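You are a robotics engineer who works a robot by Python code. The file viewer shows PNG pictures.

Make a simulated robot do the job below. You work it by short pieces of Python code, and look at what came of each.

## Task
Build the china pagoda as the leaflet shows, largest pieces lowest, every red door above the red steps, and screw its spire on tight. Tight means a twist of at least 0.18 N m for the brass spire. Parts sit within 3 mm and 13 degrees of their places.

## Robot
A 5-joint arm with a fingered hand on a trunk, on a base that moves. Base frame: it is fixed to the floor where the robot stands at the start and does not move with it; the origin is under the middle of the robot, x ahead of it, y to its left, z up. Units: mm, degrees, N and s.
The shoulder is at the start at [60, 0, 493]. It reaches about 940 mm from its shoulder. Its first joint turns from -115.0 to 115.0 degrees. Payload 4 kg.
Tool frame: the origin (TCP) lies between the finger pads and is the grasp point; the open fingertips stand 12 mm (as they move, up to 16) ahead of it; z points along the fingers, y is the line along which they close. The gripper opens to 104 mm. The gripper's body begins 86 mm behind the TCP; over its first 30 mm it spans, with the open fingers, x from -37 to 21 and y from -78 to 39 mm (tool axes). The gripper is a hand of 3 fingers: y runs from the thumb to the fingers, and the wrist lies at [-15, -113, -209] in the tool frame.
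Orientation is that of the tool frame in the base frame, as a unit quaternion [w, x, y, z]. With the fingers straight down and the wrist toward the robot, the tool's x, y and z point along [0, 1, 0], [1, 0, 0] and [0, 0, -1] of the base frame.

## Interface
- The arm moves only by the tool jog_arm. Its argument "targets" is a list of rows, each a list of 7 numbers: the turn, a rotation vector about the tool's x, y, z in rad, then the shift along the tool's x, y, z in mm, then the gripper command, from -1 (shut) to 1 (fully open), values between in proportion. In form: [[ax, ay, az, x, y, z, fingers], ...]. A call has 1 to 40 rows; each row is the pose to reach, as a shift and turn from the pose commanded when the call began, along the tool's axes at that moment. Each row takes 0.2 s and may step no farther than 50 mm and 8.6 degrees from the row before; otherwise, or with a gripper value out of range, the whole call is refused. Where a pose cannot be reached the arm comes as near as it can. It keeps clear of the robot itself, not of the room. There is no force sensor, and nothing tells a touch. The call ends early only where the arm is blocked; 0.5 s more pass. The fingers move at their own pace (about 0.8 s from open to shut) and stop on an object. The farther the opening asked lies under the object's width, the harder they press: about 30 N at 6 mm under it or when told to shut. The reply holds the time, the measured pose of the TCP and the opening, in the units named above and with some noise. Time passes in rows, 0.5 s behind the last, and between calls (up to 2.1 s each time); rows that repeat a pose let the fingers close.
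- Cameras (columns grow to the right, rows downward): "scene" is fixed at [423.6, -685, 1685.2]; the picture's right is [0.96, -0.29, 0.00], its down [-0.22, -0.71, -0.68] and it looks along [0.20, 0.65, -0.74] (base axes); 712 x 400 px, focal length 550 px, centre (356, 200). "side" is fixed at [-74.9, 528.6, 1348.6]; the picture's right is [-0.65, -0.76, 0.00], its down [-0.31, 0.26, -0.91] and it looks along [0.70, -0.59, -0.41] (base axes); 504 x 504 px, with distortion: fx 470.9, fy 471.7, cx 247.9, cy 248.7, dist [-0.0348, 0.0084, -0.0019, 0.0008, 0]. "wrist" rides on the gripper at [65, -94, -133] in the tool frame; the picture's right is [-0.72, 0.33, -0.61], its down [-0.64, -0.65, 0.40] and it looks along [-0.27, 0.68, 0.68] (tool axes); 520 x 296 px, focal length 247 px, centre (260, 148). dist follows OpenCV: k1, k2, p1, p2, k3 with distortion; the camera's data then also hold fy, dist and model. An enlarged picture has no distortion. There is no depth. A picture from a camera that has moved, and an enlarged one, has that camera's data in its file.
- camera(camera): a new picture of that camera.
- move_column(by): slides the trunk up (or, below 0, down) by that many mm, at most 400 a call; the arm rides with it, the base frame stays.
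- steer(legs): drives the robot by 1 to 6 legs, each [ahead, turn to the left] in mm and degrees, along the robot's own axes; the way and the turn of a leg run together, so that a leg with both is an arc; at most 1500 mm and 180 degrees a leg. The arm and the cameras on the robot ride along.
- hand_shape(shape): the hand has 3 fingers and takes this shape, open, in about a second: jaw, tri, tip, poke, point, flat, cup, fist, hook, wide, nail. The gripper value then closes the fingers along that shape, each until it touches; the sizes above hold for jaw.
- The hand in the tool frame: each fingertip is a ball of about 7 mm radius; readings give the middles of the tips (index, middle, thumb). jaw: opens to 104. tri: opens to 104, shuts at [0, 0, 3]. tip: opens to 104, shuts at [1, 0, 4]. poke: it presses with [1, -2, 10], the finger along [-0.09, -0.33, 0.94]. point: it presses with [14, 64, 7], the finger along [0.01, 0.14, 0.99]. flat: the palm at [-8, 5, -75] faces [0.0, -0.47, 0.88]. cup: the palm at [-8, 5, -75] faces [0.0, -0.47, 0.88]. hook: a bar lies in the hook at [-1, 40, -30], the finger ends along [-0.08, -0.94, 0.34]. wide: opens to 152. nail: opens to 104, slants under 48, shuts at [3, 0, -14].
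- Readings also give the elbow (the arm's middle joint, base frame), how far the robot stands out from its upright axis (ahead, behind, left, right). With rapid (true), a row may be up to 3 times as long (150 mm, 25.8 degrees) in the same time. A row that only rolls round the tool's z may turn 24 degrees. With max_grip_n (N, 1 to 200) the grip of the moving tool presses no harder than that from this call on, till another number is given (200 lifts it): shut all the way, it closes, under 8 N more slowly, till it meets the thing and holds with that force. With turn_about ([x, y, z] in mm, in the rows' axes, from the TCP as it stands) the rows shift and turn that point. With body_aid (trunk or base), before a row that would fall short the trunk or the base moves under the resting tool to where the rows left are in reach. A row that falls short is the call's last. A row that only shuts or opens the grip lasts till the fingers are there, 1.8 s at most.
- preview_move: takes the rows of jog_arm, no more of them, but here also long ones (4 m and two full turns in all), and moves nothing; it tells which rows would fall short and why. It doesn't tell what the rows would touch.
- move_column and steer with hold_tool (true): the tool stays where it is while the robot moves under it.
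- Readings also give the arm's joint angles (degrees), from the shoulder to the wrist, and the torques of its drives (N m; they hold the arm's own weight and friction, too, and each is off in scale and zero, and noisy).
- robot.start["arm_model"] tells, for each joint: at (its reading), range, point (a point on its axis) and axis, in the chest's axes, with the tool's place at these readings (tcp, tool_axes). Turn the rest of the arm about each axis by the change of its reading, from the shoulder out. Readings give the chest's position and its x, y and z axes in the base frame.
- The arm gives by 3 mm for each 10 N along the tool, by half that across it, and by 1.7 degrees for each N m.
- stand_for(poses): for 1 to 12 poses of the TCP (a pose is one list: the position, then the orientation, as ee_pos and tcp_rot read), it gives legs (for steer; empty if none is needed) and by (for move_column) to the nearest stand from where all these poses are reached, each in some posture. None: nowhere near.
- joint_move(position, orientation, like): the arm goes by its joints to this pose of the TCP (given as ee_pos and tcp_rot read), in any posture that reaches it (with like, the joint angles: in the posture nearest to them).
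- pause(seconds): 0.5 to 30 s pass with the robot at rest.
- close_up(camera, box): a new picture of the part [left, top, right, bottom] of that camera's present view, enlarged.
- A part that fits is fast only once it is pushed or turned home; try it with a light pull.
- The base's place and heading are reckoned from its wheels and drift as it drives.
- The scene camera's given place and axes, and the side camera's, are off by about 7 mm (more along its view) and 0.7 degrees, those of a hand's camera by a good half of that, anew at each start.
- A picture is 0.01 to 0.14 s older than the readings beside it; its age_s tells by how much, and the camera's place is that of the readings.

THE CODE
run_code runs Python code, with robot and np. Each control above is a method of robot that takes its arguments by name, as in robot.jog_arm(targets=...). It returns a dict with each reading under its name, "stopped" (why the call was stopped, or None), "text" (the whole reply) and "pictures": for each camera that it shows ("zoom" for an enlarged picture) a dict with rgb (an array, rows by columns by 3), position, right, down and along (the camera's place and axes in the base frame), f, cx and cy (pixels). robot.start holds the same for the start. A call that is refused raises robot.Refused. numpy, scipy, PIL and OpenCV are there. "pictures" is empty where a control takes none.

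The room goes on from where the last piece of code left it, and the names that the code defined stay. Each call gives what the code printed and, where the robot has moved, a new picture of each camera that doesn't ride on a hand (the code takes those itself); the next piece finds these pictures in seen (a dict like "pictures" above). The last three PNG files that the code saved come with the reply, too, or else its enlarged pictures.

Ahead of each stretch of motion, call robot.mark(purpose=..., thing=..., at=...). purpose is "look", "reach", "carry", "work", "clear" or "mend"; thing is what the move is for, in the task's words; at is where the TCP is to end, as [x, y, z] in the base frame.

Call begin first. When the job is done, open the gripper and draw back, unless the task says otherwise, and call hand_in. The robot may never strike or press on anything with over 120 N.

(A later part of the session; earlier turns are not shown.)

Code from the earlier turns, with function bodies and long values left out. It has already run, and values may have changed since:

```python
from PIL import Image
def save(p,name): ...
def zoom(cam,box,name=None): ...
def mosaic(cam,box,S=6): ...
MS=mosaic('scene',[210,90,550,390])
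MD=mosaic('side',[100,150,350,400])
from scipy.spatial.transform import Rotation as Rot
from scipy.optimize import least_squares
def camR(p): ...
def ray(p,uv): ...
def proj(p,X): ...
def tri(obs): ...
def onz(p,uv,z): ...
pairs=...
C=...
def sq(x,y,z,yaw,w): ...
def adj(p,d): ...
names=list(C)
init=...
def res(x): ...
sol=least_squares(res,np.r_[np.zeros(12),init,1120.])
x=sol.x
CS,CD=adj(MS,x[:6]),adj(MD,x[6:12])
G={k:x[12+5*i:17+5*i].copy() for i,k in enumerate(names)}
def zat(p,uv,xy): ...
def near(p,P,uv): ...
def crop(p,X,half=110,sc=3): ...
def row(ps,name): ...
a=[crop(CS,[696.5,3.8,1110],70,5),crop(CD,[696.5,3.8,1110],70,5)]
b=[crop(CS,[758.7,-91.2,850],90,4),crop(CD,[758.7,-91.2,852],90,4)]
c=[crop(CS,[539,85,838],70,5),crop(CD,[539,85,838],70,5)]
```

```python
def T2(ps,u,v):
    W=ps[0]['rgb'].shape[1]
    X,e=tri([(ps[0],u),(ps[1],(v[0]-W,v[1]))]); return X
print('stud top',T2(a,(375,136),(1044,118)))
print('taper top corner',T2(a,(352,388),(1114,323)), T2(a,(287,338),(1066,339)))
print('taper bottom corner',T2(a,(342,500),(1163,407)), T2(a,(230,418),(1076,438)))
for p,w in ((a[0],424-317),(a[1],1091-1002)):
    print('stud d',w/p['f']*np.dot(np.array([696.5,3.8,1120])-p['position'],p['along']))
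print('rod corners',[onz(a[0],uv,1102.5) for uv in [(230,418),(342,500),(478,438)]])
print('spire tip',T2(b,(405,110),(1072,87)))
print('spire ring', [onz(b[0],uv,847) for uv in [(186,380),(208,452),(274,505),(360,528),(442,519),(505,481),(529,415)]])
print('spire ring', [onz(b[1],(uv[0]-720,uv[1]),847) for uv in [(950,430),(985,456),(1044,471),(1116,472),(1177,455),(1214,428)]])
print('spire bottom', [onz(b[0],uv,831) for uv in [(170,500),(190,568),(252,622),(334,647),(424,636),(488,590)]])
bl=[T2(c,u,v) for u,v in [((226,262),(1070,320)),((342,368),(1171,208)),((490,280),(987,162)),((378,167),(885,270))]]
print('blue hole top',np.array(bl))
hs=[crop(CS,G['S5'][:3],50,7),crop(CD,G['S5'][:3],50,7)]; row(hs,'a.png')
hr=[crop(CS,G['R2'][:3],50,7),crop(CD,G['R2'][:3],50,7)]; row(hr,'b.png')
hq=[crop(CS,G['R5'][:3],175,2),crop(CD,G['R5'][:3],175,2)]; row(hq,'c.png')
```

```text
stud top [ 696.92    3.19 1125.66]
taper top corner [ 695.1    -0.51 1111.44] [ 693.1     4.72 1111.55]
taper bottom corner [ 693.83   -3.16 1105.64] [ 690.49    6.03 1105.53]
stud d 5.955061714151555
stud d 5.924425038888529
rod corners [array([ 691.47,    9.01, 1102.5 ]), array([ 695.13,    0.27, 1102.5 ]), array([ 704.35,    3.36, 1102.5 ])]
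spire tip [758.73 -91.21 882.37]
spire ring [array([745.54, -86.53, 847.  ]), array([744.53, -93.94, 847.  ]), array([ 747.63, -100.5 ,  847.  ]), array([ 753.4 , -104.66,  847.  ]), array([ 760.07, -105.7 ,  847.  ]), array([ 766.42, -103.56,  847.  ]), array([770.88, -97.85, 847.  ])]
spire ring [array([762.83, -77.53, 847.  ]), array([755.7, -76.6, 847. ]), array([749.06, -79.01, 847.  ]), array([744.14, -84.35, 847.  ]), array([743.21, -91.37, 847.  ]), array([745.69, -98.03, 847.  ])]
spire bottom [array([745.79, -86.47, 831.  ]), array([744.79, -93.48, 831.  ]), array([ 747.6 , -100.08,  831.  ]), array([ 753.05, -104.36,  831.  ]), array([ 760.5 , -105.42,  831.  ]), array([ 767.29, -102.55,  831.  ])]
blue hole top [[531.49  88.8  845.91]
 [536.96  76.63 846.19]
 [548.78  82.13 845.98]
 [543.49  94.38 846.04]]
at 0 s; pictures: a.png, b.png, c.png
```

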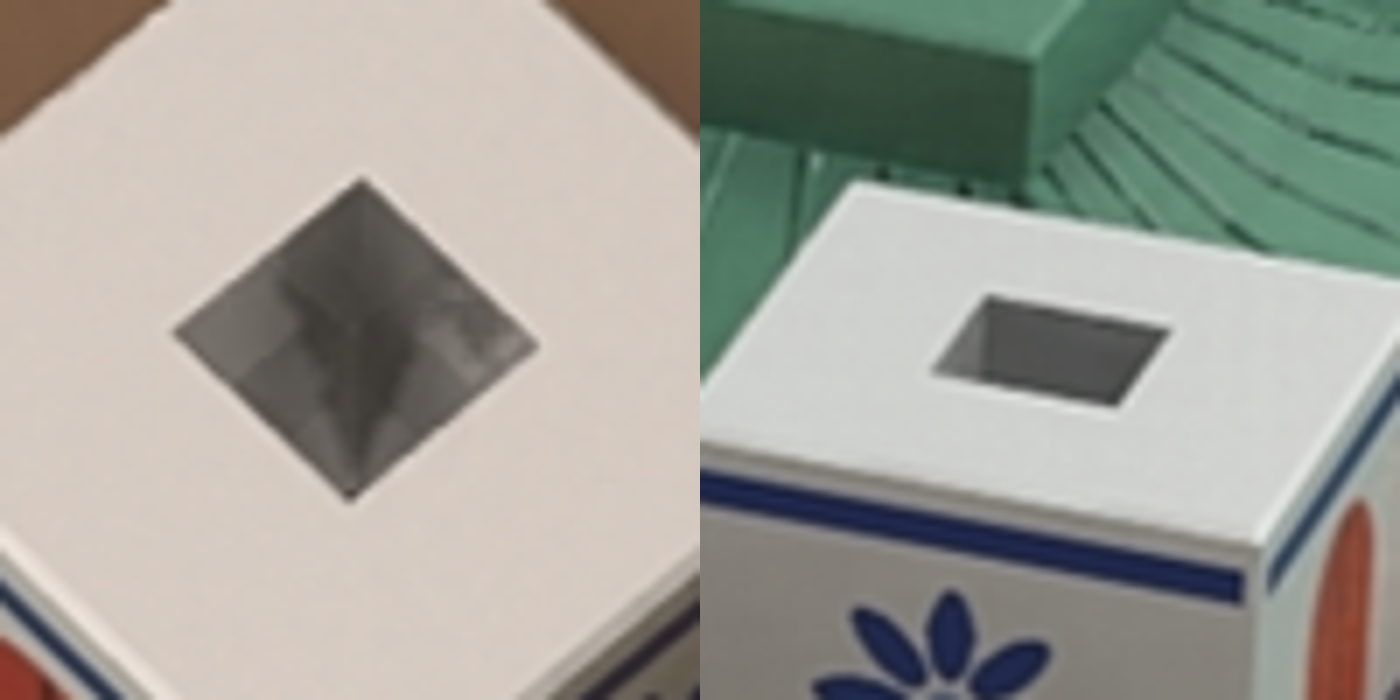

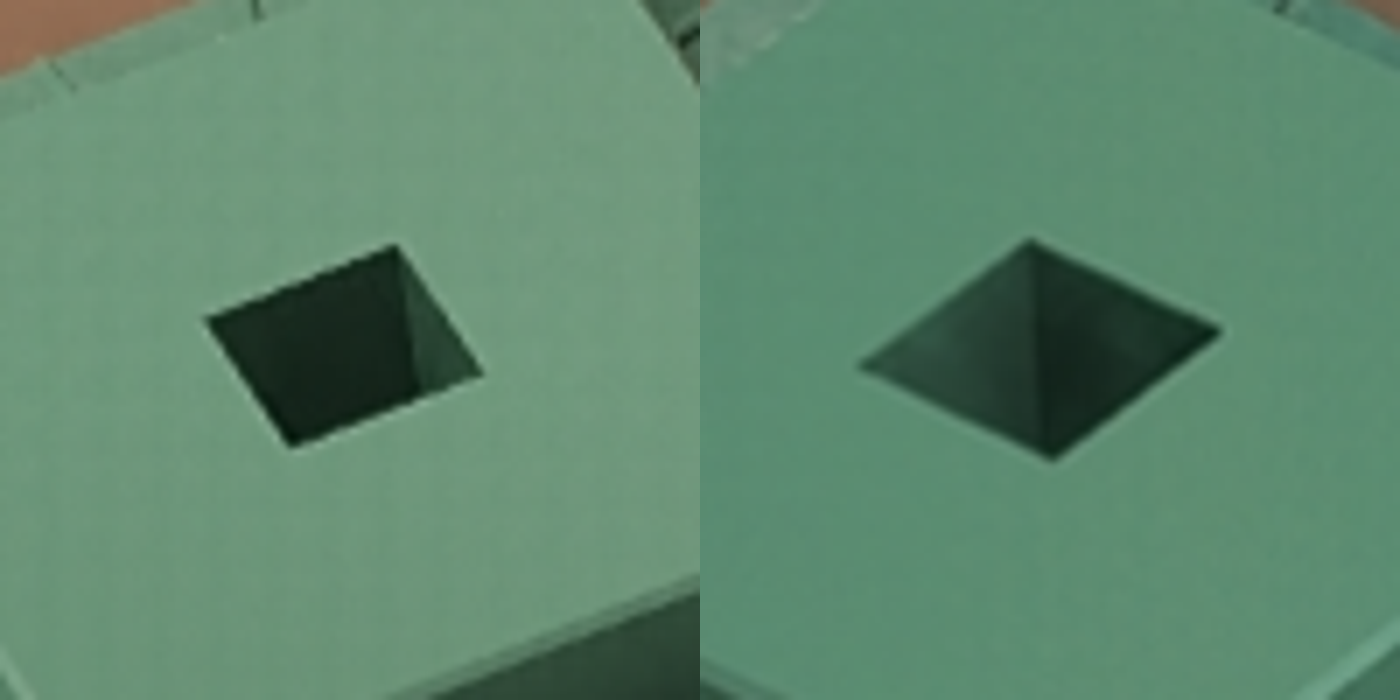

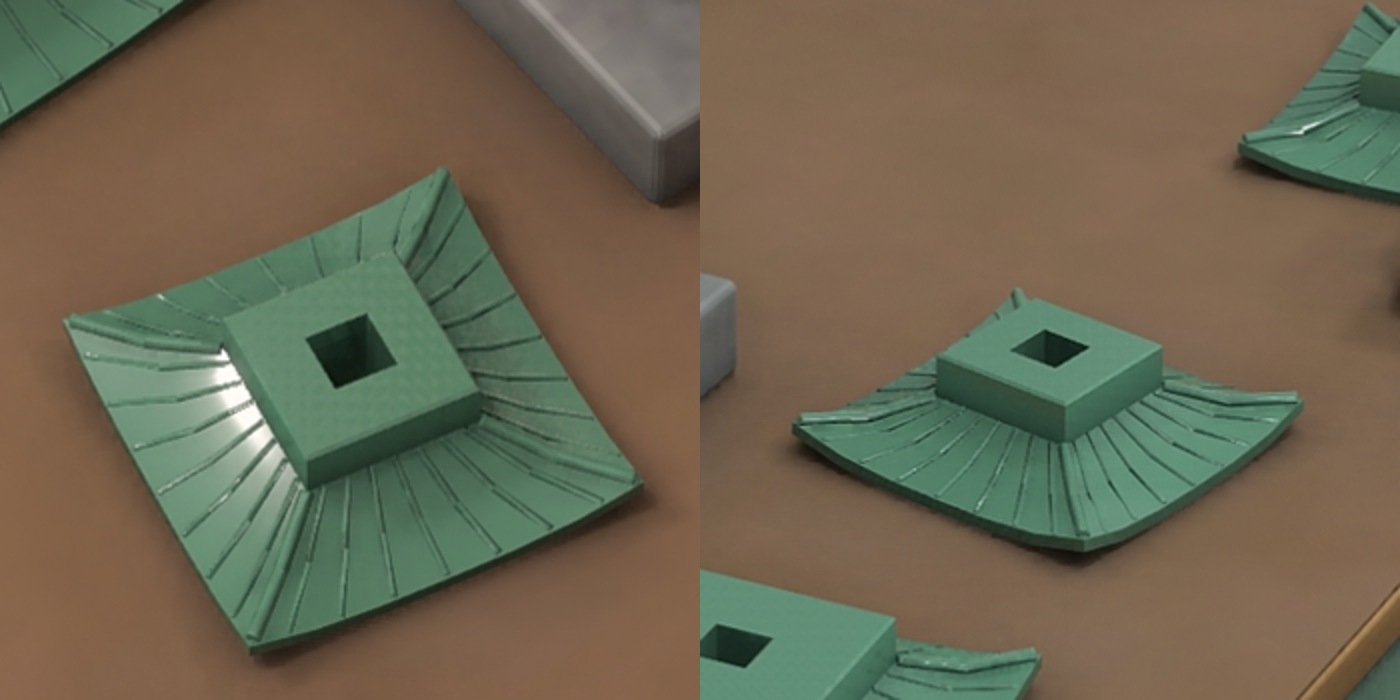

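```python
def side_len(P): 
    P=np.array(P); e=np.roll(P,-1,0)-P; return np.linalg.norm(e,axis=1), np.degrees(np.arctan2(e[:,1],e[:,0]))%90, P.mean(0)
print(side_len([T2(hs,u,v) for u,v in [((171,331),(1118,408)),((351,505),(1173,329)),((540,346),(987,294)),((362,176),(930,374))]]))
print(side_len([T2(hr,u,v) for u,v in [((204,318),(1053,463)),((292,450),(1226,329)),((485,374),(1030,238)),((397,243),(856,366))]]))
E=[T2(hq,u,v) for u,v in [((64,321),(1084,541)),((251,648),(1303,404)),((643,485),(1015,292)),((444,168),(793,424))]]
print(np.array(E),side_len(E))
for k,P in dict(R1=[(767,346),(977,428),(860,582),(640,492)],R2=[(390,468),(494,618),(274,706),(176,551)],R3=[(639,730),(785,869),(598,993),(451,847)],R4=[(1129,1335),(1307,1508),(1121,1665),(944,1482)]).items():
    print(k,side_len([onz(CS,u,837.3) for u in P]))
print('leaflet', tri([(CS,(1675,790)),(CD,(470,668))]))
print('leaflet bl', onz(CS,(924,175),825), onz(CS,(1675,792),825))
print('leaflet tr', tri([(adj(robot.start['pictures']['scene'],x[:6]),(572.5,93)),(CD,(141,31))]))
print('table corner',onz(CS,(12,578),825), onz(CS,(1040,1800),825))
print(robot.start['text'])
help(robot)
```

```text
(array([10.8 , 10.65, 10.72, 10.7 ]), array([25.93, 26.39, 25.66, 25.99]), array([ 575.37, -219.3 ,  856.75]))
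(array([10.87, 10.64, 10.78, 10.68]), array([13.58, 13.73, 13.36, 13.23]), array([487.43, 152.52, 850.14]))
[[ 557.55  -83.91  836.49]
 [ 568.89 -150.54  835.87]
 [ 635.54 -139.49  836.54]
 [ 623.88  -72.41  836.67]] (array([67.59, 67.57, 68.08, 67.32]), array([9.65, 9.42, 9.87, 9.84]), array([ 596.46, -111.59,  836.39]))
R1 (array([91.47, 91.67, 92.67, 92.05]), array([43.56, 44.53, 43.8 , 43.78]), array([668.67, 164.52, 837.3 ]))
R2 (array([87.79, 84.05, 86.78, 84.81]), array([13.26, 13.28, 13.75, 13.96]), array([487.32, 151.72, 837.3 ]))
R3 (array([79.57, 78.25, 79.53, 79.61]), array([23.04, 24.08, 24.01, 24.1 ]), array([554.06,   0.36, 837.3 ]))
R4 (array([73.41, 72.88, 72.92, 73.4 ]), array([23.4 , 23.67, 23.81, 24.05]), array([ 635.39, -267.37,  837.3 ]))
leaflet (array([910.45, -64.01, 818.59]), [4.643288869677833, 4.643288869678265])
leaflet bl [764.09 325.44 825.  ] [911.01 -65.23 825.  ]
leaflet tr (array([1052.26,  -12.24, 1082.84]), [0.1253743996613661, 0.12537439966105815])
table corner [377.18 199.62 825.  ] [ 585.29 -340.27  825.  ]
t: 0.0
ee_pos: [186.4, -254.2, 1021.2]
tcp_rot: [0.238, 0.952, 0.18, 0.071]
width: 103.5
shape: jaw
fingertips: [[6.1, 57.1, 3.1], [-11.3, 59.6, 4.0], [-0.1, -59.7, 2.3]]
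joint angles: [66.7, -17.8, 0.0, 48.9, 0.0, 83.3, 3.0]
joint torques: [-0.24, -0.1, 0.32, -5.9, 0.02, -1.13, 0.09]
elbow: [32.3, 62.8, 830.8]
trunk travel left (down, up): [-6.0, 984.0]
robot x, y, heading: [0.9, 1.1, 0.1]
stands out: [286.0, 286.0, 326.0, 326.0]
chest position: [0.7, 0.3, 492.7]
chest axes: [[1.0, 0.0, 0.0], [0.0, 1.0, -0.0001], [0.0, 0.0001, 1.0]]
Help on Robot in module __main__ object:

class Robot(builtins.object)
 |  Methods defined here:
 |
 |  __getattr__(self, name)
 |
 |  __init__(self)
 |      Initialize self.  See help(type(self)) for accurate signature.
 |
 |  ----------------------------------------------------------------------
 |  Data descriptors defined here:
 |
 |  __dict__
 |      dictionary for instance variables
 |
 |  __weakref__
 |      list of weak references to the object
 |
 |  ----------------------------------------------------------------------
 |  Data and other attributes defined here:
 |
 |  Refused = <class '__main__.Refused'>
at 0 s; pictures: none, as the robot has not moved
```

```python
save(robot.start['pictures']['wrist'],'a.png')
M1=mosaic('scene',[0,110,270,400],4); save(M1,'b.png')
M2=mosaic('side',[380,200,504,504],3); save(M2,'c.png')
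print(robot.start['text'][-50:])
```

```text
.0, 0.0], [0.0, 1.0, -0.0001], [0.0, 0.0001, 1.0]]
at 0 s; pictures: a.png, b.png, c.png
```

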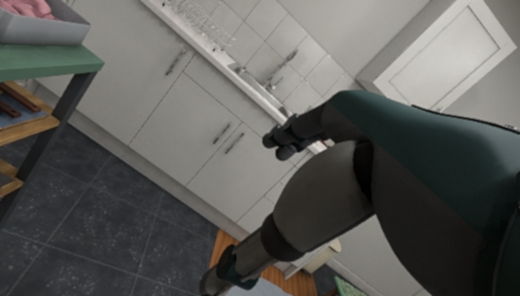

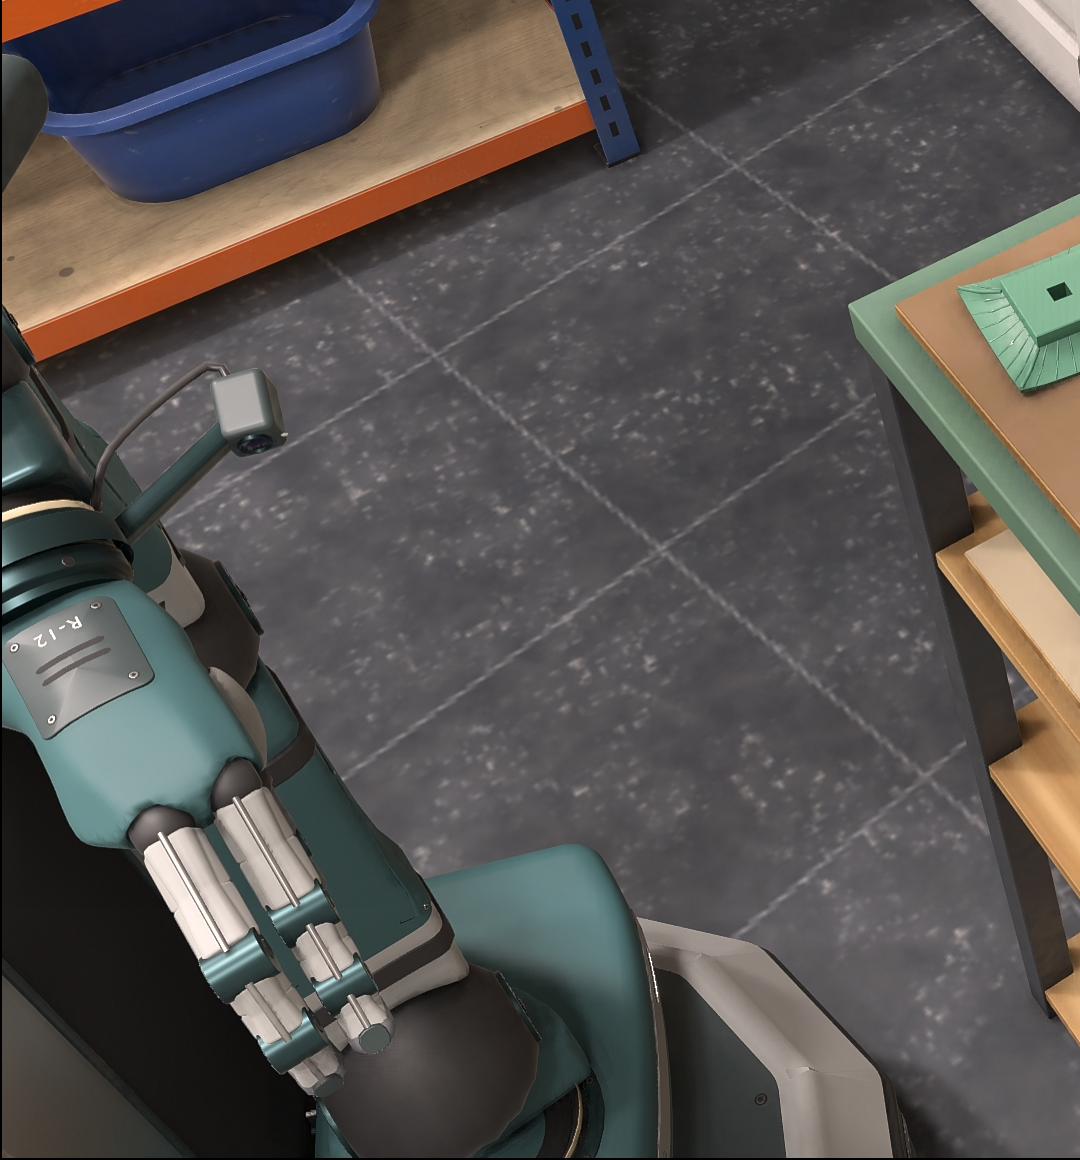

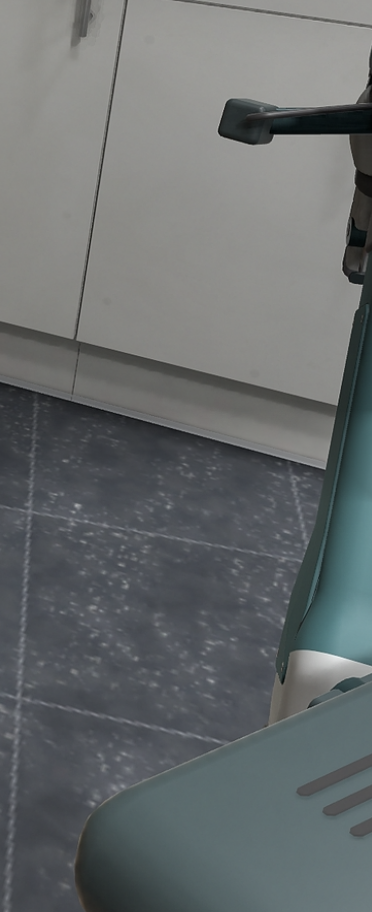

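```python
for uv in [(640,917),(760,942),(885,1075),(900,1158)]:
    print([onz(adj(M1,x[:6]),uv,z) for z in (100,200)])
print('leg',onz(adj(M1,x[:6]),(1050,1017),0))
print('shelf leg',onz(adj(M1,x[:6]),(610,165),0),onz(adj(M1,x[:6]),(640,152),0))
print('carriage',[onz(adj(M1,x[:6]),uv,430) for uv in [(575,845),(630,890),(660,1050),(430,878)]])
AM=robot.start['arm_model']
JI=[0,1,3,5,6]
def q2R(q): return Rot.from_quat([q[1],q[2],q[3],q[0]]).as_matrix()
def R2q(R):
    q=Rot.from_matrix(R).as_quat(); return [float(q[3]),float(q[0]),float(q[1]),float(q[2])]
def fk(q):
    p=np.array(AM['tcp'],float); R=np.array(AM['tool_axes']).T
    u,s,v=np.linalg.svd(R); R=u@v
    pts=[]
    for j in JI[::-1]:
        ax=np.array(AM['axis'][j]); ax=ax/np.linalg.norm(ax); o=np.array(AM['point'][j])
        Rj=Rot.from_rotvec(ax*np.radians(q[j]-AM['at'][j])).as_matrix()
        p=o+Rj@(p-o); R=Rj@R; pts=[o+Rj@(a-o) for a in pts]+[o]
    return p,R,pts[::-1]
p,R,pts=fk(AM['at'])
A_T=R.T@np.array(AM['axis'][6]); A_T/=np.linalg.norm(A_T); W_T=R.T@(np.array(AM['point'][5])-p); print(A_T,W_T,R.T@(np.array(AM['point'][6])-p))
p,R,pts=fk([0,0,0,0,0,0,0]); print(p,R,np.array(pts))
def Rtool(yaz,phi,psi=0):
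    a=np.radians(yaz); y=np.array([np.cos(a),np.sin(a),0]); z=np.array([0,0,-1.]); xx=np.cross(y,z)
    R=np.stack([xx,y,z],1)
    return R@Rot.from_euler('x',psi,degrees=True).as_matrix()@Rot.from_euler('y',phi,degrees=True).as_matrix()
print(Rtool(0,0,37)@A_T, Rtool(0,30)@A_T)
for ph in (0,-35,-45):
    r=robot.stand_for(poses=[[696.6,3.8,1150]+R2q(Rtool(20.5,ph)),[696.6,3.8,880]+R2q(Rtool(20.5,ph))]); print(ph,r['text'])
```

```text
[array([ 96.66, 310.69, 100.  ]), array([117.28, 248.02, 200.  ])]
[array([185.31, 261.38, 100.  ]), array([200.34, 201.82, 200.  ])]
[array([264.41, 123.21, 100.  ]), array([274.46,  72.36, 200.  ])]
[array([266.32,  56.09, 100.  ]), array([276.25,   9.46, 200.  ])]
leg [389.73 184.96   0.  ]
shelf leg [ 102.91 1342.87    0.  ] [ 136.62 1355.73    0.  ]
carriage [array([128.05, 168.22, 430.  ]), array([159.85, 125.03, 430.  ]), array([170.6 ,  10.13, 430.  ]), array([ 39.13, 170.2 , 430.  ])]
[-0.   0.6  0.8] [ -15.15 -113.45 -209.15] [ -15.08  -71.28 -153.3 ]
[ 95.3   15.05 929.33] [[ 0.  -0.8  0.6]
 [ 1.   0.  -0. ]
 [ 0.   0.6  0.8]] [[ 60.     0.   -99.9 ]
 [ 59.99  -0.01   0.1 ]
 [ 97.4   -0.06 339.46]
 [ 60.04  -0.1  694.02]
 [ 59.97  -0.03 764.  ]]
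[ 0. -0. -1.] [ 0.6   0.4  -0.69]
0 legs: [[0.0, -71.6], [237.2, 0.0], [0.0, 71.6]]
by: 600.0
-35 legs: [[0.0, -90.0], [-225.0, 0.0], [0.0, 90.0]]
by: 700.0
-45 legs: [[0.0, -90.0], [-300.0, 0.0], [0.0, 90.0]]
by: 700.0
at 0 s; pictures: scene, side
```

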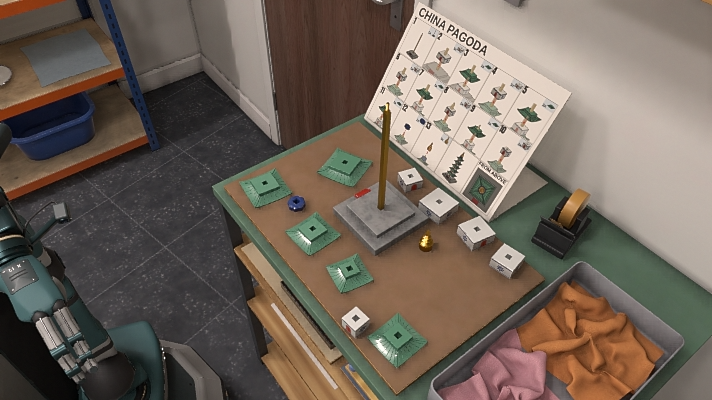

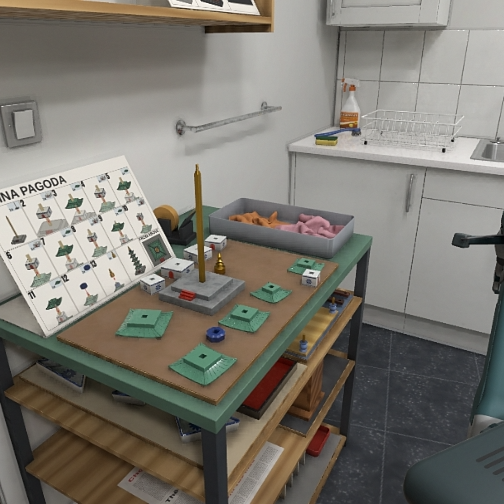

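```python
A_T=np.array([0,np.sin(np.radians(37)),np.cos(np.radians(37))])
W_T=np.array([-15.1,-113.4,-209.2])
def Rz(a): return Rot.from_euler('z',a,degrees=True).as_matrix()
def Ry(a): return Rot.from_euler('y',a,degrees=True).as_matrix()
def Rx(a): return Rot.from_euler('x',a,degrees=True).as_matrix()
R0=Ry(53).T@Rtool(0,0)          # pitch 0, roll 0
def Rloc(pitch,roll): return Ry(pitch)@Rx(roll)@R0
def pr_of(R,flip=False):
    a=R@A_T; az=np.degrees(np.arctan2(a[1],a[0])); pitch=np.degrees(np.arctan2(-a[2],np.hypot(a[0],a[1])))
    if flip: az+=180; pitch=180-pitch
    M=(Rz(az)@Ry(pitch)).T@R@R0.T
    return az,pitch,np.degrees(np.arctan2(M[2,1],M[1,1]))
def pose(p,pitch,roll,sh):
    Rl=Rloc(pitch,roll); e=(Rl@(-W_T))[1]; d=np.array(p[:2])-sh[:2]
    al=np.degrees(np.arctan2(d[1],d[0])-np.arcsin(e/np.linalg.norm(d)))
    return Rz(al)@Rl,al
L1=np.hypot(37.4,339.4); L2=np.hypot(37.4,354.6); o1=np.degrees(np.arctan2(37.4,339.4)); o2=np.degrees(np.arctan2(37.4,354.6))
def ik(p,pitch,roll,sh,head):
    R,al=pose(p,pitch,roll,sh); w=np.array(p)+R@W_T; u=np.array([np.cos(np.radians(al)),np.sin(np.radians(al))])
    r=np.dot(w[:2]-sh[:2],u); h=w[2]-sh[2]; D=np.hypot(r,h)
    c=(D*D-L1*L1-L2*L2)/(2*L1*L2); g=np.degrees(np.arccos(np.clip(c,-1,1)))
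    t1=np.degrees(np.arctan2(r,h)-np.arctan2(L2*np.sin(np.radians(g)),L1+L2*np.cos(np.radians(g))))
    q2=t1-o1; q4=g+o1+o2; q6=90+pitch-q2-q4
    el=sh+np.r_[u*L1*np.sin(np.radians(t1)),L1*np.cos(np.radians(t1))]
    return np.array([((head-al)+180)%360-180,q2,q4,q6,roll]),D,el,w
st=robot.start; print(pr_of(q2R(st['tcp_rot'])))
az,pt,rl=pr_of(q2R(st['tcp_rot'])); print(ik(st['ee_pos'],pt,rl,np.array([60,0,493.]),0))
# table edge
e1=tri([(CS,(12,578)),(CD,(700,1700))])
for z in (821,825):
    Pe=np.array([onz(CS,uv,z) for uv in [(12,578),(423,1085),(640,1352),(1003,1800)]]); print(Pe, np.degrees(np.arctan2(*(Pe[-1]-Pe[0])[1::-1])))
Pm=np.array([onz(CS,uv,831) for uv in [(83,578),(1110,1800),(2010,1130),(890,185)]]); print(Pm, np.degrees(np.arctan2(*(Pm[1]-Pm[0])[1::-1])))
Pm=np.array([onz(CD,uv,831) for uv in [(1432,683),(715,1500)]]); print(Pm)
Pm=np.array([onz(CD,uv,823) for uv in [(1500,705),(790,1500)]]); print(Pm)
print('wrist cam',tri([(adj(M1,x[:6]),(256,441)),(adj(M2,x[6:12]),(225,122))]))
print('index tip',proj(adj(M1,x[:6]),np.array(st['ee_pos'])+np.array(st['fingertips'])@q2R(st['tcp_rot']).T))
```

```text
(np.float64(-66.57817888997573), np.float64(24.340727847257185), np.float64(3.1134127590499316))
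(array([ 66.99, -18.02,  49.38,  82.98,   3.11]), np.float64(661.8373099195356), array([ 32.87,  63.89, 827.32]), array([  92.51,  -76.57, 1149.59]))
[[ 376.96  203.72  821.  ]
 [ 474.22  -59.46  821.  ]
 [ 516.46 -173.35  821.  ]
 [ 576.43 -335.77  821.  ]] -69.70883394534323
[[ 377.18  199.62  825.  ]
 [ 473.99  -62.34  825.  ]
 [ 516.03 -175.7   825.  ]
 [ 575.73 -337.38  825.  ]] -69.70883394534323
[[ 401.92  186.24  831.  ]
 [ 602.14 -348.09  831.  ]
 [ 945.94 -225.8   831.  ]
 [ 746.5   316.22  831.  ]] -69.45923107307914
[[ 598.95 -349.11  831.  ]
 [ 399.88  183.89  831.  ]]
[[ 576.62 -367.49  823.  ]
 [ 394.21  163.38  823.  ]]
wrist cam (array([ 190.47,  -82.02, 1094.88]), [6.468932698224584, 6.468932698224579])
index tip [[ 371.14 1037.01]
 [ 318.62 1078.06]
 [ 302.94  898.11]]
at 0 s; pictures: none, as the robot has not moved
```

```python
from scipy.optimize import brentq
ROD=np.array([696.6,3.8]); NA=20.4; HEAD=NA-90
nv=np.array([np.cos(np.radians(NA)),np.sin(np.radians(NA))]); tv=np.array([-nv[1],nv[0]])
def nt(p): d=np.array(p[:2])-ROD; return np.array([d@nv,d@tv])
def W2(n,t,z=None):
    p=ROD+n*nv+t*tv; return p if z is None else np.r_[p,z]
NL=-585; SZ=1133.
def SH(T): return W2(NL,T,SZ)
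G['S5'][3]=26.0;G['R2'][3]=13.4;G['R4'][3]=24.0;G['R5'][3]=9.8;G['R3'][3]=23.8;G['R1'][3]=43.9
G['L']=np.array([540.2,85.5,846,24.5,33.]); G['P']=np.array([758.2,-91.0,847,0,28.])
def Tfor(p,R,flip=False):
    az,pt,rl=pr_of(R,flip); w=np.array(p)+R@W_T; a=nt(w)
    T=a[1]-(a[0]-NL)*np.tan(np.radians(az-NA))
    q,D,el,w=ik(p,pt,rl,SH(T),HEAD); return T,q,D
def rodgap(p,R):
    w=nt(np.array(p)+R@W_T); az,_,_=pr_of(R); g=np.radians(az-NA)
    return (-w)@np.array([-np.sin(g),np.cos(g)])
for k in ['S1','R1','R2','S3','R3','R4','R5','L']:
    for phi in (16,-5,-15,-22,-28,-35,-42):
        g=G[k]; z=g[2]-(12 if k[0]=='S' else 2)
        p=[g[0],g[1],z]; R=Rtool(g[3],phi); T,q,D=Tfor(p,R)
        T2_,q2_,D2=Tfor([*ROD,1000],Rtool(20.4,phi))
        print(k,phi,'pick T %.0f q1 %.0f D %.0f rodgap %.0f | place T %.0f D %.0f'%(T,q[0],D,rodgap(p,R),T2_,D2))
for k in G: print(k,nt(G[k]),G[k][3]-NA)
print(nt([60,0]),nt([0,0]))
```

```text
S1 16 pick T -397 q1 -114 D 649 rodgap 124 | place T -245 D 506
S1 -5 pick T -33 q1 -87 D 588 rodgap 59 | place T 58 D 481
S1 -15 pick T 132 q1 -75 D 605 rodgap 24 | place T 202 D 504
S1 -22 pick T 240 q1 -68 D 631 rodgap 1 | place T 299 D 531
S1 -28 pick T 328 q1 -62 D 659 rodgap -15 | place T 379 D 559
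S1 -35 pick T 422 q1 -57 D 696 rodgap -32 | place T 467 D 595
S1 -42 pick T 508 q1 -52 D 734 rodgap -45 | place T 548 D 632
R1 16 pick T -464 q1 -134 D 750 rodgap -67 | place T -245 D 506
R1 -5 pick T -36 q1 -107 D 538 rodgap -135 | place T 58 D 481
R1 -15 pick T 112 q1 -95 D 503 rodgap -158 | place T 202 D 504
R1 -22 pick T 199 q1 -87 D 493 rodgap -169 | place T 299 D 531
R1 -28 pick T 264 q1 -82 D 491 rodgap -175 | place T 379 D 559
R1 -35 pick T 329 q1 -76 D 493 rodgap -180 | place T 467 D 595
R1 -42 pick T 384 q1 -72 D 498 rodgap -183 | place T 548 D 632
R2 16 pick T 80 q1 -103 D 340 rodgap -210 | place T -245 D 506
R2 -5 pick T 308 q1 -76 D 346 rodgap -162 | place T 58 D 481
R2 -15 pick T 427 q1 -64 D 379 rodgap -128 | place T 202 D 504
R2 -22 pick T 512 q1 -57 D 412 rodgap -105 | place T 299 D 531
R2 -28 pick T 583 q1 -51 D 445 rodgap -86 | place T 379 D 559
R2 -35 pick T 665 q1 -46 D 488 rodgap -68 | place T 467 D 595
R2 -42 pick T 744 q1 -41 D 534 rodgap -53 | place T 548 D 632
S3 16 pick T -678 q1 -120 D 704 rodgap 292 | place T -245 D 506
S3 -5 pick T -289 q1 -93 D 597 rodgap 253 | place T 58 D 481
S3 -15 pick T -126 q1 -81 D 597 rodgap 215 | place T 202 D 504
S3 -22 pick T -22 q1 -74 D 610 rodgap 186 | place T 299 D 531
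S3 -28 pick T 59 q1 -68 D 628 rodgap 163 | place T 379 D 559
S3 -35 pick T 144 q1 -63 D 652 rodgap 139 | place T 467 D 595
S3 -42 pick T 220 q1 -58 D 678 rodgap 119 | place T 548 D 632
R3 16 pick T -180 q1 -113 D 383 rodgap -68 | place T -245 D 506
R3 -5 pick T 62 q1 -87 D 346 rodgap -30 | place T 58 D 481
R3 -15 pick T 173 q1 -74 D 357 rodgap -10 | place T 202 D 504
R3 -22 pick T 247 q1 -67 D 373 rodgap 2 | place T 299 D 531
R3 -28 pick T 306 q1 -61 D 390 rodgap 11 | place T 379 D 559
R3 -35 pick T 370 q1 -56 D 412 rodgap 19 | place T 467 D 595
R3 -42 pick T 429 q1 -52 D 436 rodgap 25 | place T 548 D 632
R4 16 pick T -454 q1 -114 D 365 rodgap 181 | place T -245 D 506
R4 -5 pick T -220 q1 -87 D 329 rodgap 250 | place T 58 D 481
R4 -15 pick T -113 q1 -75 D 338 rodgap 264 | place T 202 D 504
R4 -22 pick T -43 q1 -67 D 353 rodgap 266 | place T 299 D 531
R4 -28 pick T 14 q1 -62 D 369 rodgap 265 | place T 379 D 559
R4 -35 pick T 76 q1 -56 D 391 rodgap 261 | place T 467 D 595
R4 -42 pick T 132 q1 -52 D 413 rodgap 256 | place T 548 D 632
R5 16 pick T -178 q1 -99 D 342 rodgap 79 | place T -245 D 506
R5 -5 pick T 56 q1 -73 D 364 rodgap 120 | place T 58 D 481
R5 -15 pick T 183 q1 -60 D 406 rodgap 129 | place T 202 D 504
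R5 -22 pick T 276 q1 -53 D 448 rodgap 132 | place T 299 D 531
R5 -28 pick T 357 q1 -47 D 491 rodgap 133 | place T 379 D 559
R5 -35 pick T 451 q1 -42 D 546 rodgap 132 | place T 467 D 595
R5 -42 pick T 542 q1 -38 D 604 rodgap 130 | place T 548 D 632
L 16 pick T -110 q1 -114 D 404 rodgap -139 | place T -245 D 506
L -5 pick T 142 q1 -88 D 363 rodgap -116 | place T 58 D 481
L -15 pick T 256 q1 -75 D 372 rodgap -97 | place T 202 D 504
L -22 pick T 331 q1 -68 D 388 rodgap -84 | place T 299 D 531
L -28 pick T 391 q1 -62 D 405 rodgap -73 | place T 379 D 559
L -35 pick T 457 q1 -57 D 428 rodgap -62 | place T 467 D 595
L -42 pick T 516 q1 -52 D 452 rodgap -53 | place T 548 D 632
S1 [110.01 -54.65] 3.969765994733571
S2 [ 119.17 -153.06] -9.995599341105367
S3 [ 117.51 -236.09] 10.076004556954896
S4 [112.07  36.44] -14.748583673876752
S5 [-191.56 -167.07] 5.600000000000001
R1 [ 29.94 160.77] 23.5
R2 [-144.18  211.97] -6.999999999999998
R3 [-134.35   47.2 ] 3.400000000000002
R4 [-152.14 -232.69] 3.6000000000000014
R5 [-134.14  -73.26] -10.599999999999998
B [-0.03  0.02] -0.1513490307292571
U [0.05 0.11] 0.4273700497718558
L [-118.11  131.09] 4.100000000000001
P [  24.69 -110.33] -20.4
[-598.    218.34] [-654.24  239.25]
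at 0 s; pictures: none, as the robot has not moved
```

```python
from PIL import ImageDraw
M3=adj(mosaic('scene',[0,190,120,395],5),x[:6])
Rt=q2R(st['tcp_rot']); pt0=np.array(st['ee_pos'])
print('cam in tool',Rt.T@(M3['position']-pt0))
im=Image.fromarray(M3['rgb']); d=ImageDraw.Draw(im)
def TP(P): return proj(M3,pt0+np.array(P,float)@Rt.T)
def line(d,uv,col,w=1): d.line([tuple(u) for u in uv],fill=col,width=w)
for xx,col in ((-37,'red'),(-28,'orange'),(0,'white'),(10,'cyan'),(21,'yellow')):
    line(d,TP([[xx,59,3],[xx,64,-25],[xx,55,-50],[xx,22,-85],[xx,-15,-115],[xx,-55,-150]]),col)
for P in [[0,59,3],[0,64,-25],[0,55,-50],[0,22,-85],[0,-15,-115],[0,-55,-150]]:
    line(d,TP([[-37,P[1],P[2]],[21,P[1],P[2]]]),'white')
for P in ([65,-94,-133],[-15,-71,-153]):
    u=TP(P); d.ellipse([u[0]-3,u[1]-3,u[0]+3,u[1]+3],outline='red')
im.save('a.png')
pw=robot.close_up(camera='wrist',box=[180,70,520,296])['pictures']['zoom']; save(pw,'b.png')
print(proj(pw,pt0+np.array(st['fingertips'])@Rt.T))
```

```text
cam in tool [  90.96  745.59 -347.89]
[[193.92  94.64]
 [212.24 109.4 ]
 [122.66 282.81]]
at 0 s; pictures: a.png, b.png
```

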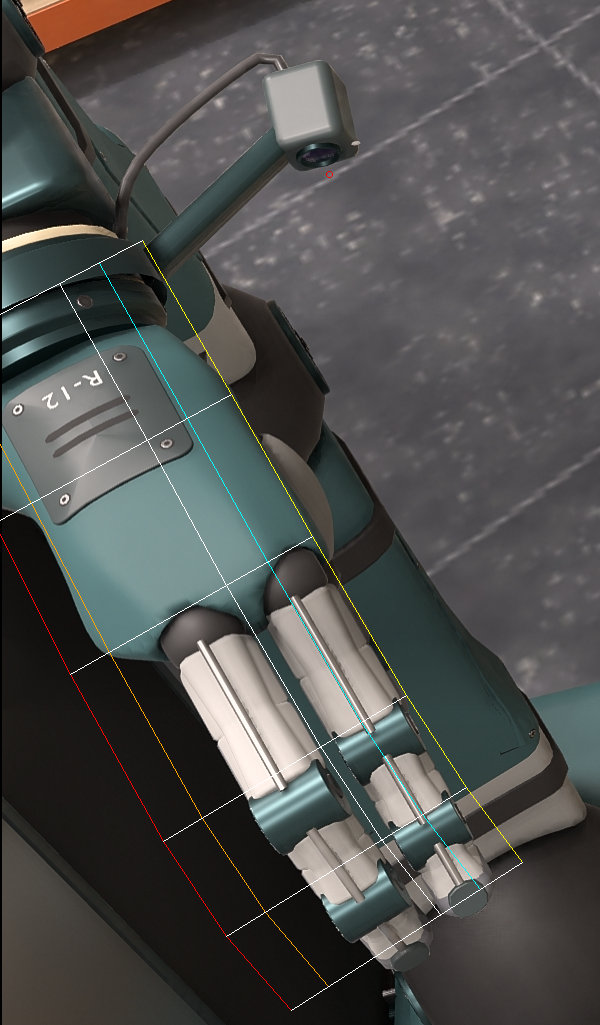

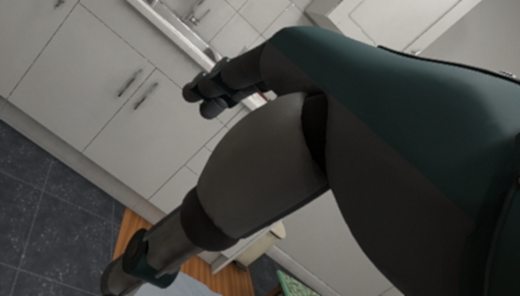

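```python
r=robot.camera(camera='wrist'); print(r.keys(), r['text'])
r=robot.preview_move(targets=[[0,0,0,0,0,20,1]]); print(r.keys(), r['text'])
for ang in (1,2,3,5,8):
    r=robot.preview_move(targets=[[0,np.radians(ang),0,0,0,0,1]]); print(ang,r['text'])
for i in range(4):
    p=robot.camera(camera='wrist')['pictures']['wrist']; print(p['position'],p['along'])
```

```text
dict_keys(['stopped', 'text', 'taken', 'pictures']) taken
dict_keys(['stopped', 'text', 'would fall short', 'fingertips at the last pose, as now bent (base frame)', 'pictures']) would fall short: row 1 (row 1: joint 2 at its end (1 is at the shoulder); short by 17.0 mm and 0.0 degrees; no clear posture reaches the last pose from here; with body_aid the robot looks for a place from which the rows are in reach)
fingertips at the last pose, as now bent (base frame): [[216.0, -309.0, 1030.0], [201.0, -317.0, 1028.0], [174.0, -215.0, 974.0]]
1 every row is in reach
fingertips at the last pose, as now bent (base frame): [[212.0, -300.0, 1047.0], [197.0, -308.0, 1046.0], [170.0, -206.0, 992.0]]
2 every row is in reach
fingertips at the last pose, as now bent (base frame): [[212.0, -300.0, 1047.0], [197.0, -308.0, 1046.0], [170.0, -206.0, 992.0]]
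3 every row is in reach
fingertips at the last pose, as now bent (base frame): [[212.0, -300.0, 1047.0], [197.0, -308.0, 1045.0], [170.0, -206.0, 992.0]]
5 would fall short: row 1 (row 1: joint 2 at its end (1 is at the shoulder); short by 1.0 mm and 5.0 degrees; no clear posture reaches the last pose from here; with body_aid the robot looks for a place from which the rows are in reach)
fingertips at the last pose, as now bent (base frame): [[212.0, -300.0, 1048.0], [197.0, -308.0, 1045.0], [170.0, -206.0, 992.0]]
8 would fall short: row 1 (row 1: joint 2 at its end (1 is at the shoulder); short by 1.0 mm and 8.0 degrees; no clear posture reaches the last pose from here; with body_aid the robot looks for a place from which the rows are in reach)
fingertips at the last pose, as now bent (base frame): [[212.0, -300.0, 1048.0], [198.0, -309.0, 1045.0], [170.0, -206.0, 992.0]]
[ 189.9  -93.8 1096.4] [ 0.11 -0.95 -0.28]
[ 189.9  -93.8 1096.4] [ 0.11 -0.95 -0.28]
[ 189.9  -93.8 1096.4] [ 0.11 -0.95 -0.28]
[ 189.9  -93.8 1096.4] [ 0.11 -0.95 -0.28]
at 0 s; pictures: scene, side
```

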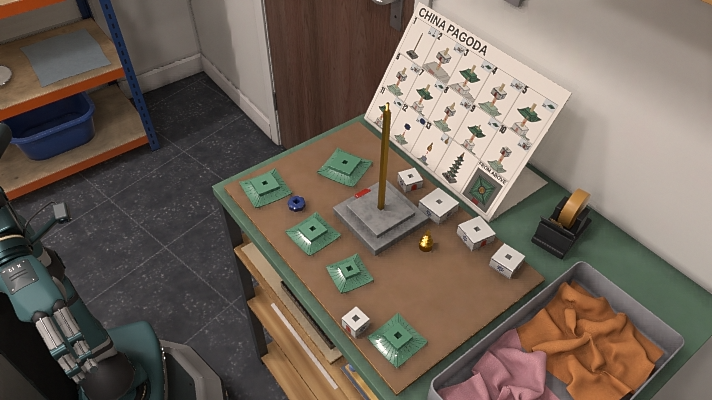

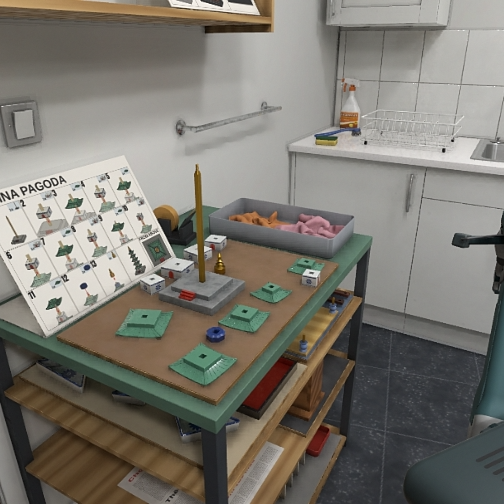

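```python
import time
from scipy.interpolate import PchipInterpolator
KEY='fingertips at the last pose, as now bent (base frame)'
S={'r':robot.start}
def rd(r,show=True):
    S['r']=r
    if show: print('t',r['t'],'stop',r['stopped'],'ee',r['ee_pos'],'w',r['width'],'q',[r['joint angles'][i] for i in JI],'tq',[r['joint torques'][i] for i in JI],'base',r['robot x, y, heading'],'chest z',r['chest position'][2])
    return r
def shoulder():
    r=S['r']; return np.array(r['chest position'])+60*np.array(r['chest axes'][0])
def heading():
    a=S['r']['chest axes'][0]; return np.degrees(np.arctan2(a[1],a[0]))
def get_cmd():
    r=S['r']; F=np.array(r['fingertips'],float)
    sh=np.array([[1,1,1],[1,-1,-1],[-1,1,-1],[-1,-1,1.]])*400.37
    A=[];B=[]
    for s in sh:
        o=robot.preview_move(targets=[[0,0,0,*map(float,s),1]])[KEY]
        A+=list(F+s);B+=list(o)
    A=np.array(A);B=np.array(B,float); a,b=A.mean(0),B.mean(0)
    u,s,v=np.linalg.svd((B-b).T@(A-a)); R=u@np.diag([1,1,np.linalg.det(u@v)])@v
    return b-R@a,R
t0=time.time(); cp,cR=get_cmd(); print(time.time()-t0,cp,np.degrees(Rot.from_matrix(cR.T@q2R(st['tcp_rot'])).as_rotvec()),pr_of(cR))
```

```text
2.8074796199798584 [ 188.   -254.03 1022.1 ] [-0.09  0.08 -0.04] (np.float64(-66.6675371347983), np.float64(24.43848688522833), np.float64(3.062822841065572))
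at 0 s; pictures: scene, side
```

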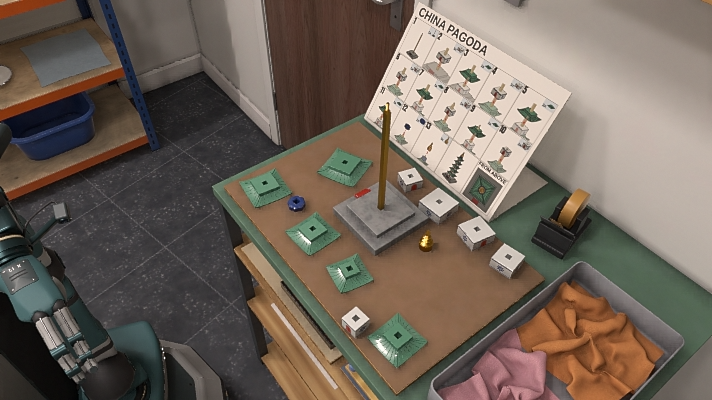

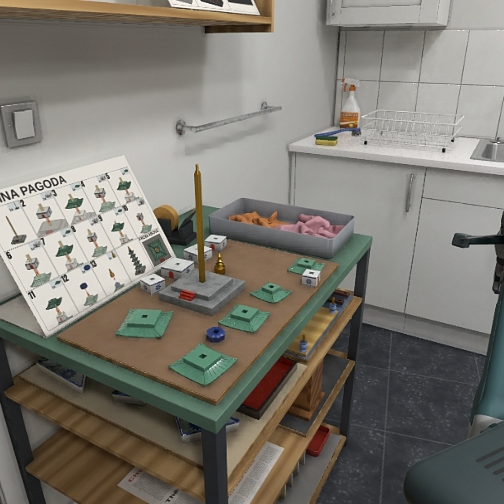

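```python
MAT=830.7
EAVE={'R1':92,'R2':86,'R3':80,'R4':74,'R5':68}
OFF=np.zeros(3); YAWOFF=[0.]   # robot frame = Rz(yaw) about ROD of world + OFF
def w2r(p):
    p=np.array(p,float); c=np.r_[ROD,0]; return (p-c)@Rz(YAWOFF[0]).T+c+OFF
def r2w(p):
    p=np.array(p,float); c=np.r_[ROD,0]; return (p-c-OFF)@Rz(YAWOFF[0])+c
def boxes(skip=()):
    B={}
    for k,g in G.items():
        if k in skip: continue
        h={'S':26.3,'R':19.2,'B':18,'U':30,'L':15.3,'P':16}[k[0]]
        B[k]=(np.array([g[0],g[1],g[2]-h/2]),Rz(g[3]),np.array([g[4]/2,g[4]/2,h/2]))
        if k[0]=='R': B[k+'e']=(np.array([g[0],g[1],g[2]-h+3.5]),Rz(g[3]),np.array([EAVE[k]/2,EAVE[k]/2,3.5]))
        if k=='P': B['Pt']=(np.array([g[0],g[1],g[2]+17]),Rz(0),np.array([7,7,18]))
    if 'rod' not in skip: B['rod']=(np.array([*ROD,993.]),Rz(NA),np.array([5,5,133.]))
    B['mat']=(W2(0,-250,MAT-50),Rz(NA),np.array([231+0,550,50.]))
    a=np.array([764,325,825.]);b=np.array([911,-65,825.]);c=np.array([1052,-12,1083.])
    u=(b-a)/np.linalg.norm(b-a); v=(c-b)-u*((c-b)@u); hv=np.linalg.norm(v); v/=hv
    B['leaflet']=((a+b)/2+v*hv/2,np.stack([u,v,np.cross(u,v)],1),np.array([np.linalg.norm(b-a)/2,hv/2,2]))
    B['tray']=(W2(0,-490,855),Rz(NA),np.array([195,130,35.]))
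    return B
def hand_sph(wd):
    yt=wd/2+7; L=[]
    def seg(a,ra,b,rb,n=3):
        for s in np.linspace(0,1,n): L.append([*(np.array(a)*(1-s)+np.array(b)*s),ra*(1-s)+rb*s])
    for x0,x1 in ((6,10),(-11,-18)):
        d=(x0*.7+x1*.3,yt+7,-20); m=(x1*.8+x0*.2,32+yt*.45,-48)
        seg((x0,yt,3.5),7,d,10);seg(d,10,m,12);seg(m,12,(x1,24,-82),12)
    seg((0,-yt,2),7,(2,-yt-3,-25),10); seg((2,-yt-3,-25),10,(6,-(yt+45)/2,-60),16); seg((6,-(yt+45)/2,-60),16,(5,-45,-100),19)
    for xx in (-19,3): seg((xx,12,-92),17,(xx-2,-55,-132),20,6)
    seg((-15,-71,-153),36,W_T,50,4); seg((15,-88,-160),8,(68,-102,-141),8,4); L.append([68,-102,-141,21])
    return np.array(L)
def sdf(P,b):
    q=np.abs((P-b[0])@b[1])-b[2]; return np.linalg.norm(np.maximum(q,0),axis=1)+np.minimum(q.max(1),0)
def clear(path,sh,head,skip=(),held=None,thr=25):
    B=boxes(skip); out={}; Q=[]
    for i,s in enumerate(path):
        R,al=pose(s[:3],s[3],s[4],sh); q,D,el,w=ik(s[:3],s[3],s[4],sh,head); Q.append([*q,D])
        H=hand_sph(s[5]); P=s[:3]+H[:,:3]@R.T; rad=H[:,3]
        P=np.vstack([P,[w+(el-w)*u for u in np.linspace(0,1,9)]]); rad=np.r_[rad,np.full(9,48.)]
        P=r2w(P)
        for k,b in B.items():
            d=sdf(P,b)-rad; j=d.argmin()
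            if d[j]<out.get(k,(thr,))[0]: out[k]=(round(float(d[j]),1),i,int(j))
            if held is not None:
                d=sdf(r2w(s[:3]+held@R.T),b).min()
                if d<out.get('held-'+k,(thr,))[0]: out['held-'+k]=(round(float(d),1),i)
    Q=np.array(Q); print('rows',len(path),'clear',out); print(' q min',Q.min(0).round(0),'max',Q.max(0).round(0))
def gcmd(w): return float(np.clip(2*w/104-1,-1,1))
def plan(wps,sh,vmax=42,wmax=8.0,vend=None,acc=0.34,cyl=False):
    """wps rows: x,y,z,pitch,roll,opening[,speed cap in mm a row]; first is the present pose"""
    Wp=np.array([list(w[:6])+[w[6] if len(w)>6 else vmax] for w in wps],float)
    X=Wp.copy()
    if cyl:
        d=Wp[:,:2]-sh[:2]; X[:,0]=np.hypot(*d.T); X[:,1]=(np.degrees(np.arctan2(d[:,1],d[:,0]))-heading()+180)%360-180+heading()
    Rs=[pose(w[:3],w[3],w[4],sh)[0] for w in Wp]
    seg=[max(np.linalg.norm(Wp[i+1,:3]-Wp[i,:3])/42,np.degrees(Rot.from_matrix(Rs[i].T@Rs[i+1]).magnitude())/8,abs(Wp[i+1,4]-Wp[i,4])/8,0.05) for i in range(len(Wp)-1)]
    u=np.r_[0,np.cumsum(seg)]; uu=np.linspace(0,u[-1],600); Y=PchipInterpolator(u,X[:,:6])(uu)
    if cyl: Y[:,0],Y[:,1]=sh[0]+Y[:,0]*np.cos(np.radians(Y[:,1])),sh[1]+Y[:,0]*np.sin(np.radians(Y[:,1]))
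    cap=Wp[np.clip(np.searchsorted(u,uu[1:]-1e-9),1,len(u)-1),6]
    RR=Rot.from_matrix([pose(y[:3],y[3],y[4],sh)[0] for y in Y])
    dl=np.linalg.norm(np.diff(Y[:,:3],axis=0),axis=1); da=np.degrees((RR[:-1].inv()*RR[1:]).magnitude())
    ds=np.maximum(np.maximum(dl/42,da/8),1e-6); vm=np.minimum(ds/np.maximum(dl/cap,1e-9),ds/np.maximum(da/wmax,1e-9)).clip(0,1.1)
    v=np.r_[vm[0],np.minimum(vm[1:],vm[:-1]),vm[-1]]; v[0]=min(v[0],0.15); v[-1]=min(v[-1],0.1)
    for i in range(len(ds)): v[i+1]=min(v[i+1],np.sqrt(v[i]**2+2*acc*ds[i]))
    for i in range(len(ds)-1,-1,-1): v[i]=min(v[i],np.sqrt(v[i+1]**2+2*acc*ds[i]))
    t=np.r_[0,np.cumsum(ds/((v[1:]+v[:-1])/2))]; n=int(np.ceil(t[-1])); tt=np.linspace(0,t[-1],n+1)[1:]
    return np.stack([np.interp(tt,t,Y[:,j]) for j in range(6)],1)
CMD={}
def sync():
    CMD['p'],CMD['R']=get_cmd()
def here(w,flip=False):
    az,pt,rl=pr_of(CMD['R'],flip); return [*CMD['p'],pt,rl,w]
def rows_of(path,sh,p0,R0_):
    rows=[]
    for s in path:
        R,_=pose(s[:3],s[3],s[4],sh)
        rows.append([*map(float,Rot.from_matrix(R0_.T@R).as_rotvec()),*map(float,R0_.T@(s[:3]-p0)),gcmd(s[5])])
    return rows
def run(path,sh=None,**kw):
    sh=shoulder() if sh is None else sh
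    path=np.array(path,float)
    nch=int(np.ceil(len(path)/40))
    for ch in np.array_split(path,nch):
        r=rd(robot.jog_arm(targets=rows_of(ch,sh,CMD['p'],CMD['R']),**kw))
        CMD['p']=ch[-1][:3].copy(); CMD['R']=pose(ch[-1][:3],ch[-1][3],ch[-1][4],sh)[0]
        if r['stopped'] or 'short' in r['text']:
            print(r['text']); sync(); return r
    return r
def prev(path,sh=None):
    sh=shoulder() if sh is None else sh
    print(robot.preview_move(targets=rows_of(path[:40],sh,CMD['p'],CMD['R']))['text'].split('\n')[0])
# S1 grasp
R=Rtool(G['S1'][3],16); left=Rz(G['S1'][3])[:,1]
pS1=np.r_[G['S1'][:2],MAT+16]-13*left
NL=-590; T,q,D=Tfor(pS1,R); print(T,q,D)
az,pt,rl=pr_of(R); shp=W2(NL,T,SZ); hd=NA-84.4
clear(np.array([[*(pS1+[0,0,dz]),pt,rl,76] for dz in (0,20,50,100,200,300)]),shp,hd)
bc=shp[:2]-60*Rz(hd)[:2,0]; print(bc,np.degrees(np.arctan2(bc[1],bc[0])),np.linalg.norm(bc))
```

```text
-412.1591545378684 [-114.06   70.94   52.61   16.59   25.48] 655.3123002271867
rows 6 clear {'S1': (9.3, 0, 18), 'B': (-5.9, 0, 18), 'U': (19.8, 0, 18), 'rod': (22.3, 0, 47), 'mat': (2.6, 0, 9), 'leaflet': (16.2, 0, 9)}
 q min [-108.   53.   37.   17.   25.  649.] max [-108.   71.   55.   50.   25.  683.]
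[ 260.97 -534.24] -63.965126422000374 594.5722065031055
at 0 s; pictures: none, as the robot has not moved
```

```python
R=Rtool(G['S1'][3]+4.5,12)
pS1=np.r_[G['S1'][:2],MAT+22.5]-18*left
T,q,D=Tfor(pS1,R); print(T,q,D)
az,pt,rl=pr_of(R); shp=W2(NL,T,SZ)
clear(np.array([[*(pS1+[0,0,dz]),pt,rl,67] for dz in (0,20,50,100,200,300)]),shp,hd)
bc=shp[:2]-60*Rz(hd)[:2,0]; a0=float(np.degrees(np.arctan2(bc[1],bc[0]))); d0=float(np.linalg.norm(bc)); print(a0,d0)
robot.mark(purpose='reach',thing='largest storey',at=[float(v) for v in pS1])
r=rd(robot.steer(legs=[[0,a0],[d0,0]])); print(r['text'])
if not r['stopped']:
    rd(robot.move_column(by=400)); rd(robot.move_column(by=240))
```

```text
-411.72201848302336 [-113.89   70.7    51.12   19.55   19.45] 658.3774160739553
rows 6 clear {'S1': (4.2, 0, 0), 'B': (2.7, 0, 18), 'rod': (24.8, 0, 47), 'mat': (9.8, 0, 9), 'leaflet': (23.0, 0, 9)}
 q min [-108.   55.   29.   20.   19.  654.] max [-108.   71.   53.   56.   19.  690.]
-63.96098724734269 594.1371843183294
t 6.2 stop None ee [134.9, -811.3, 1021.1] w 103.5 q [66.7, -17.8, 49.0, 83.2, 3.0] tq [-0.7, -0.3, -5.58, -1.17, 0.09] base [273.9, -529.2, -62.5] chest z 493.1
t: 6.2
ee_pos: [134.9, -811.3, 1021.1]
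tcp_rot: [0.239, 0.906, -0.343, -0.065]
width: 103.5
shape: jaw
fingertips: [[6.1, 57.1, 3.1], [-11.3, 59.6, 4.0], [-0.1, -59.7, 2.3]]
joint angles: [66.7, -17.8, 0.0, 49.0, 0.0, 83.2, 3.0]
joint torques: [-0.7, -0.3, 0.36, -5.58, 0.05, -1.17, 0.09]
elbow: [344.9, -525.2, 826.2]
trunk travel left (down, up): [-6.0, 984.0]
robot x, y, heading: [273.9, -529.2, -62.5]
stands out: [286.0, 286.0, 326.0, 326.0]
chest position: [275.6, -527.4, 493.1]
chest axes: [[0.4568, -0.8895, 0.0002], [0.8895, 0.4568, -0.0001], [0.0, 0.0002, 1.0]]
t 11.4 stop None ee [135.1, -809.8, 1420.9] w 103.5 q [66.8, -17.6, 48.6, 83.5, 3.0] tq [0.15, 0.36, -5.71, -1.04, 0.06] base [273.8, -529.0, -62.5] chest z 891.0
t 15.0 stop None ee [136.8, -810.4, 1660.1] w 103.5 q [66.7, -17.4, 48.2, 83.7, 3.0] tq [0.24, -0.51, -5.92, -1.14, 0.05] base [273.8, -529.0, -62.5] chest z 1131.3
at 15 s; pictures: scene, side
```

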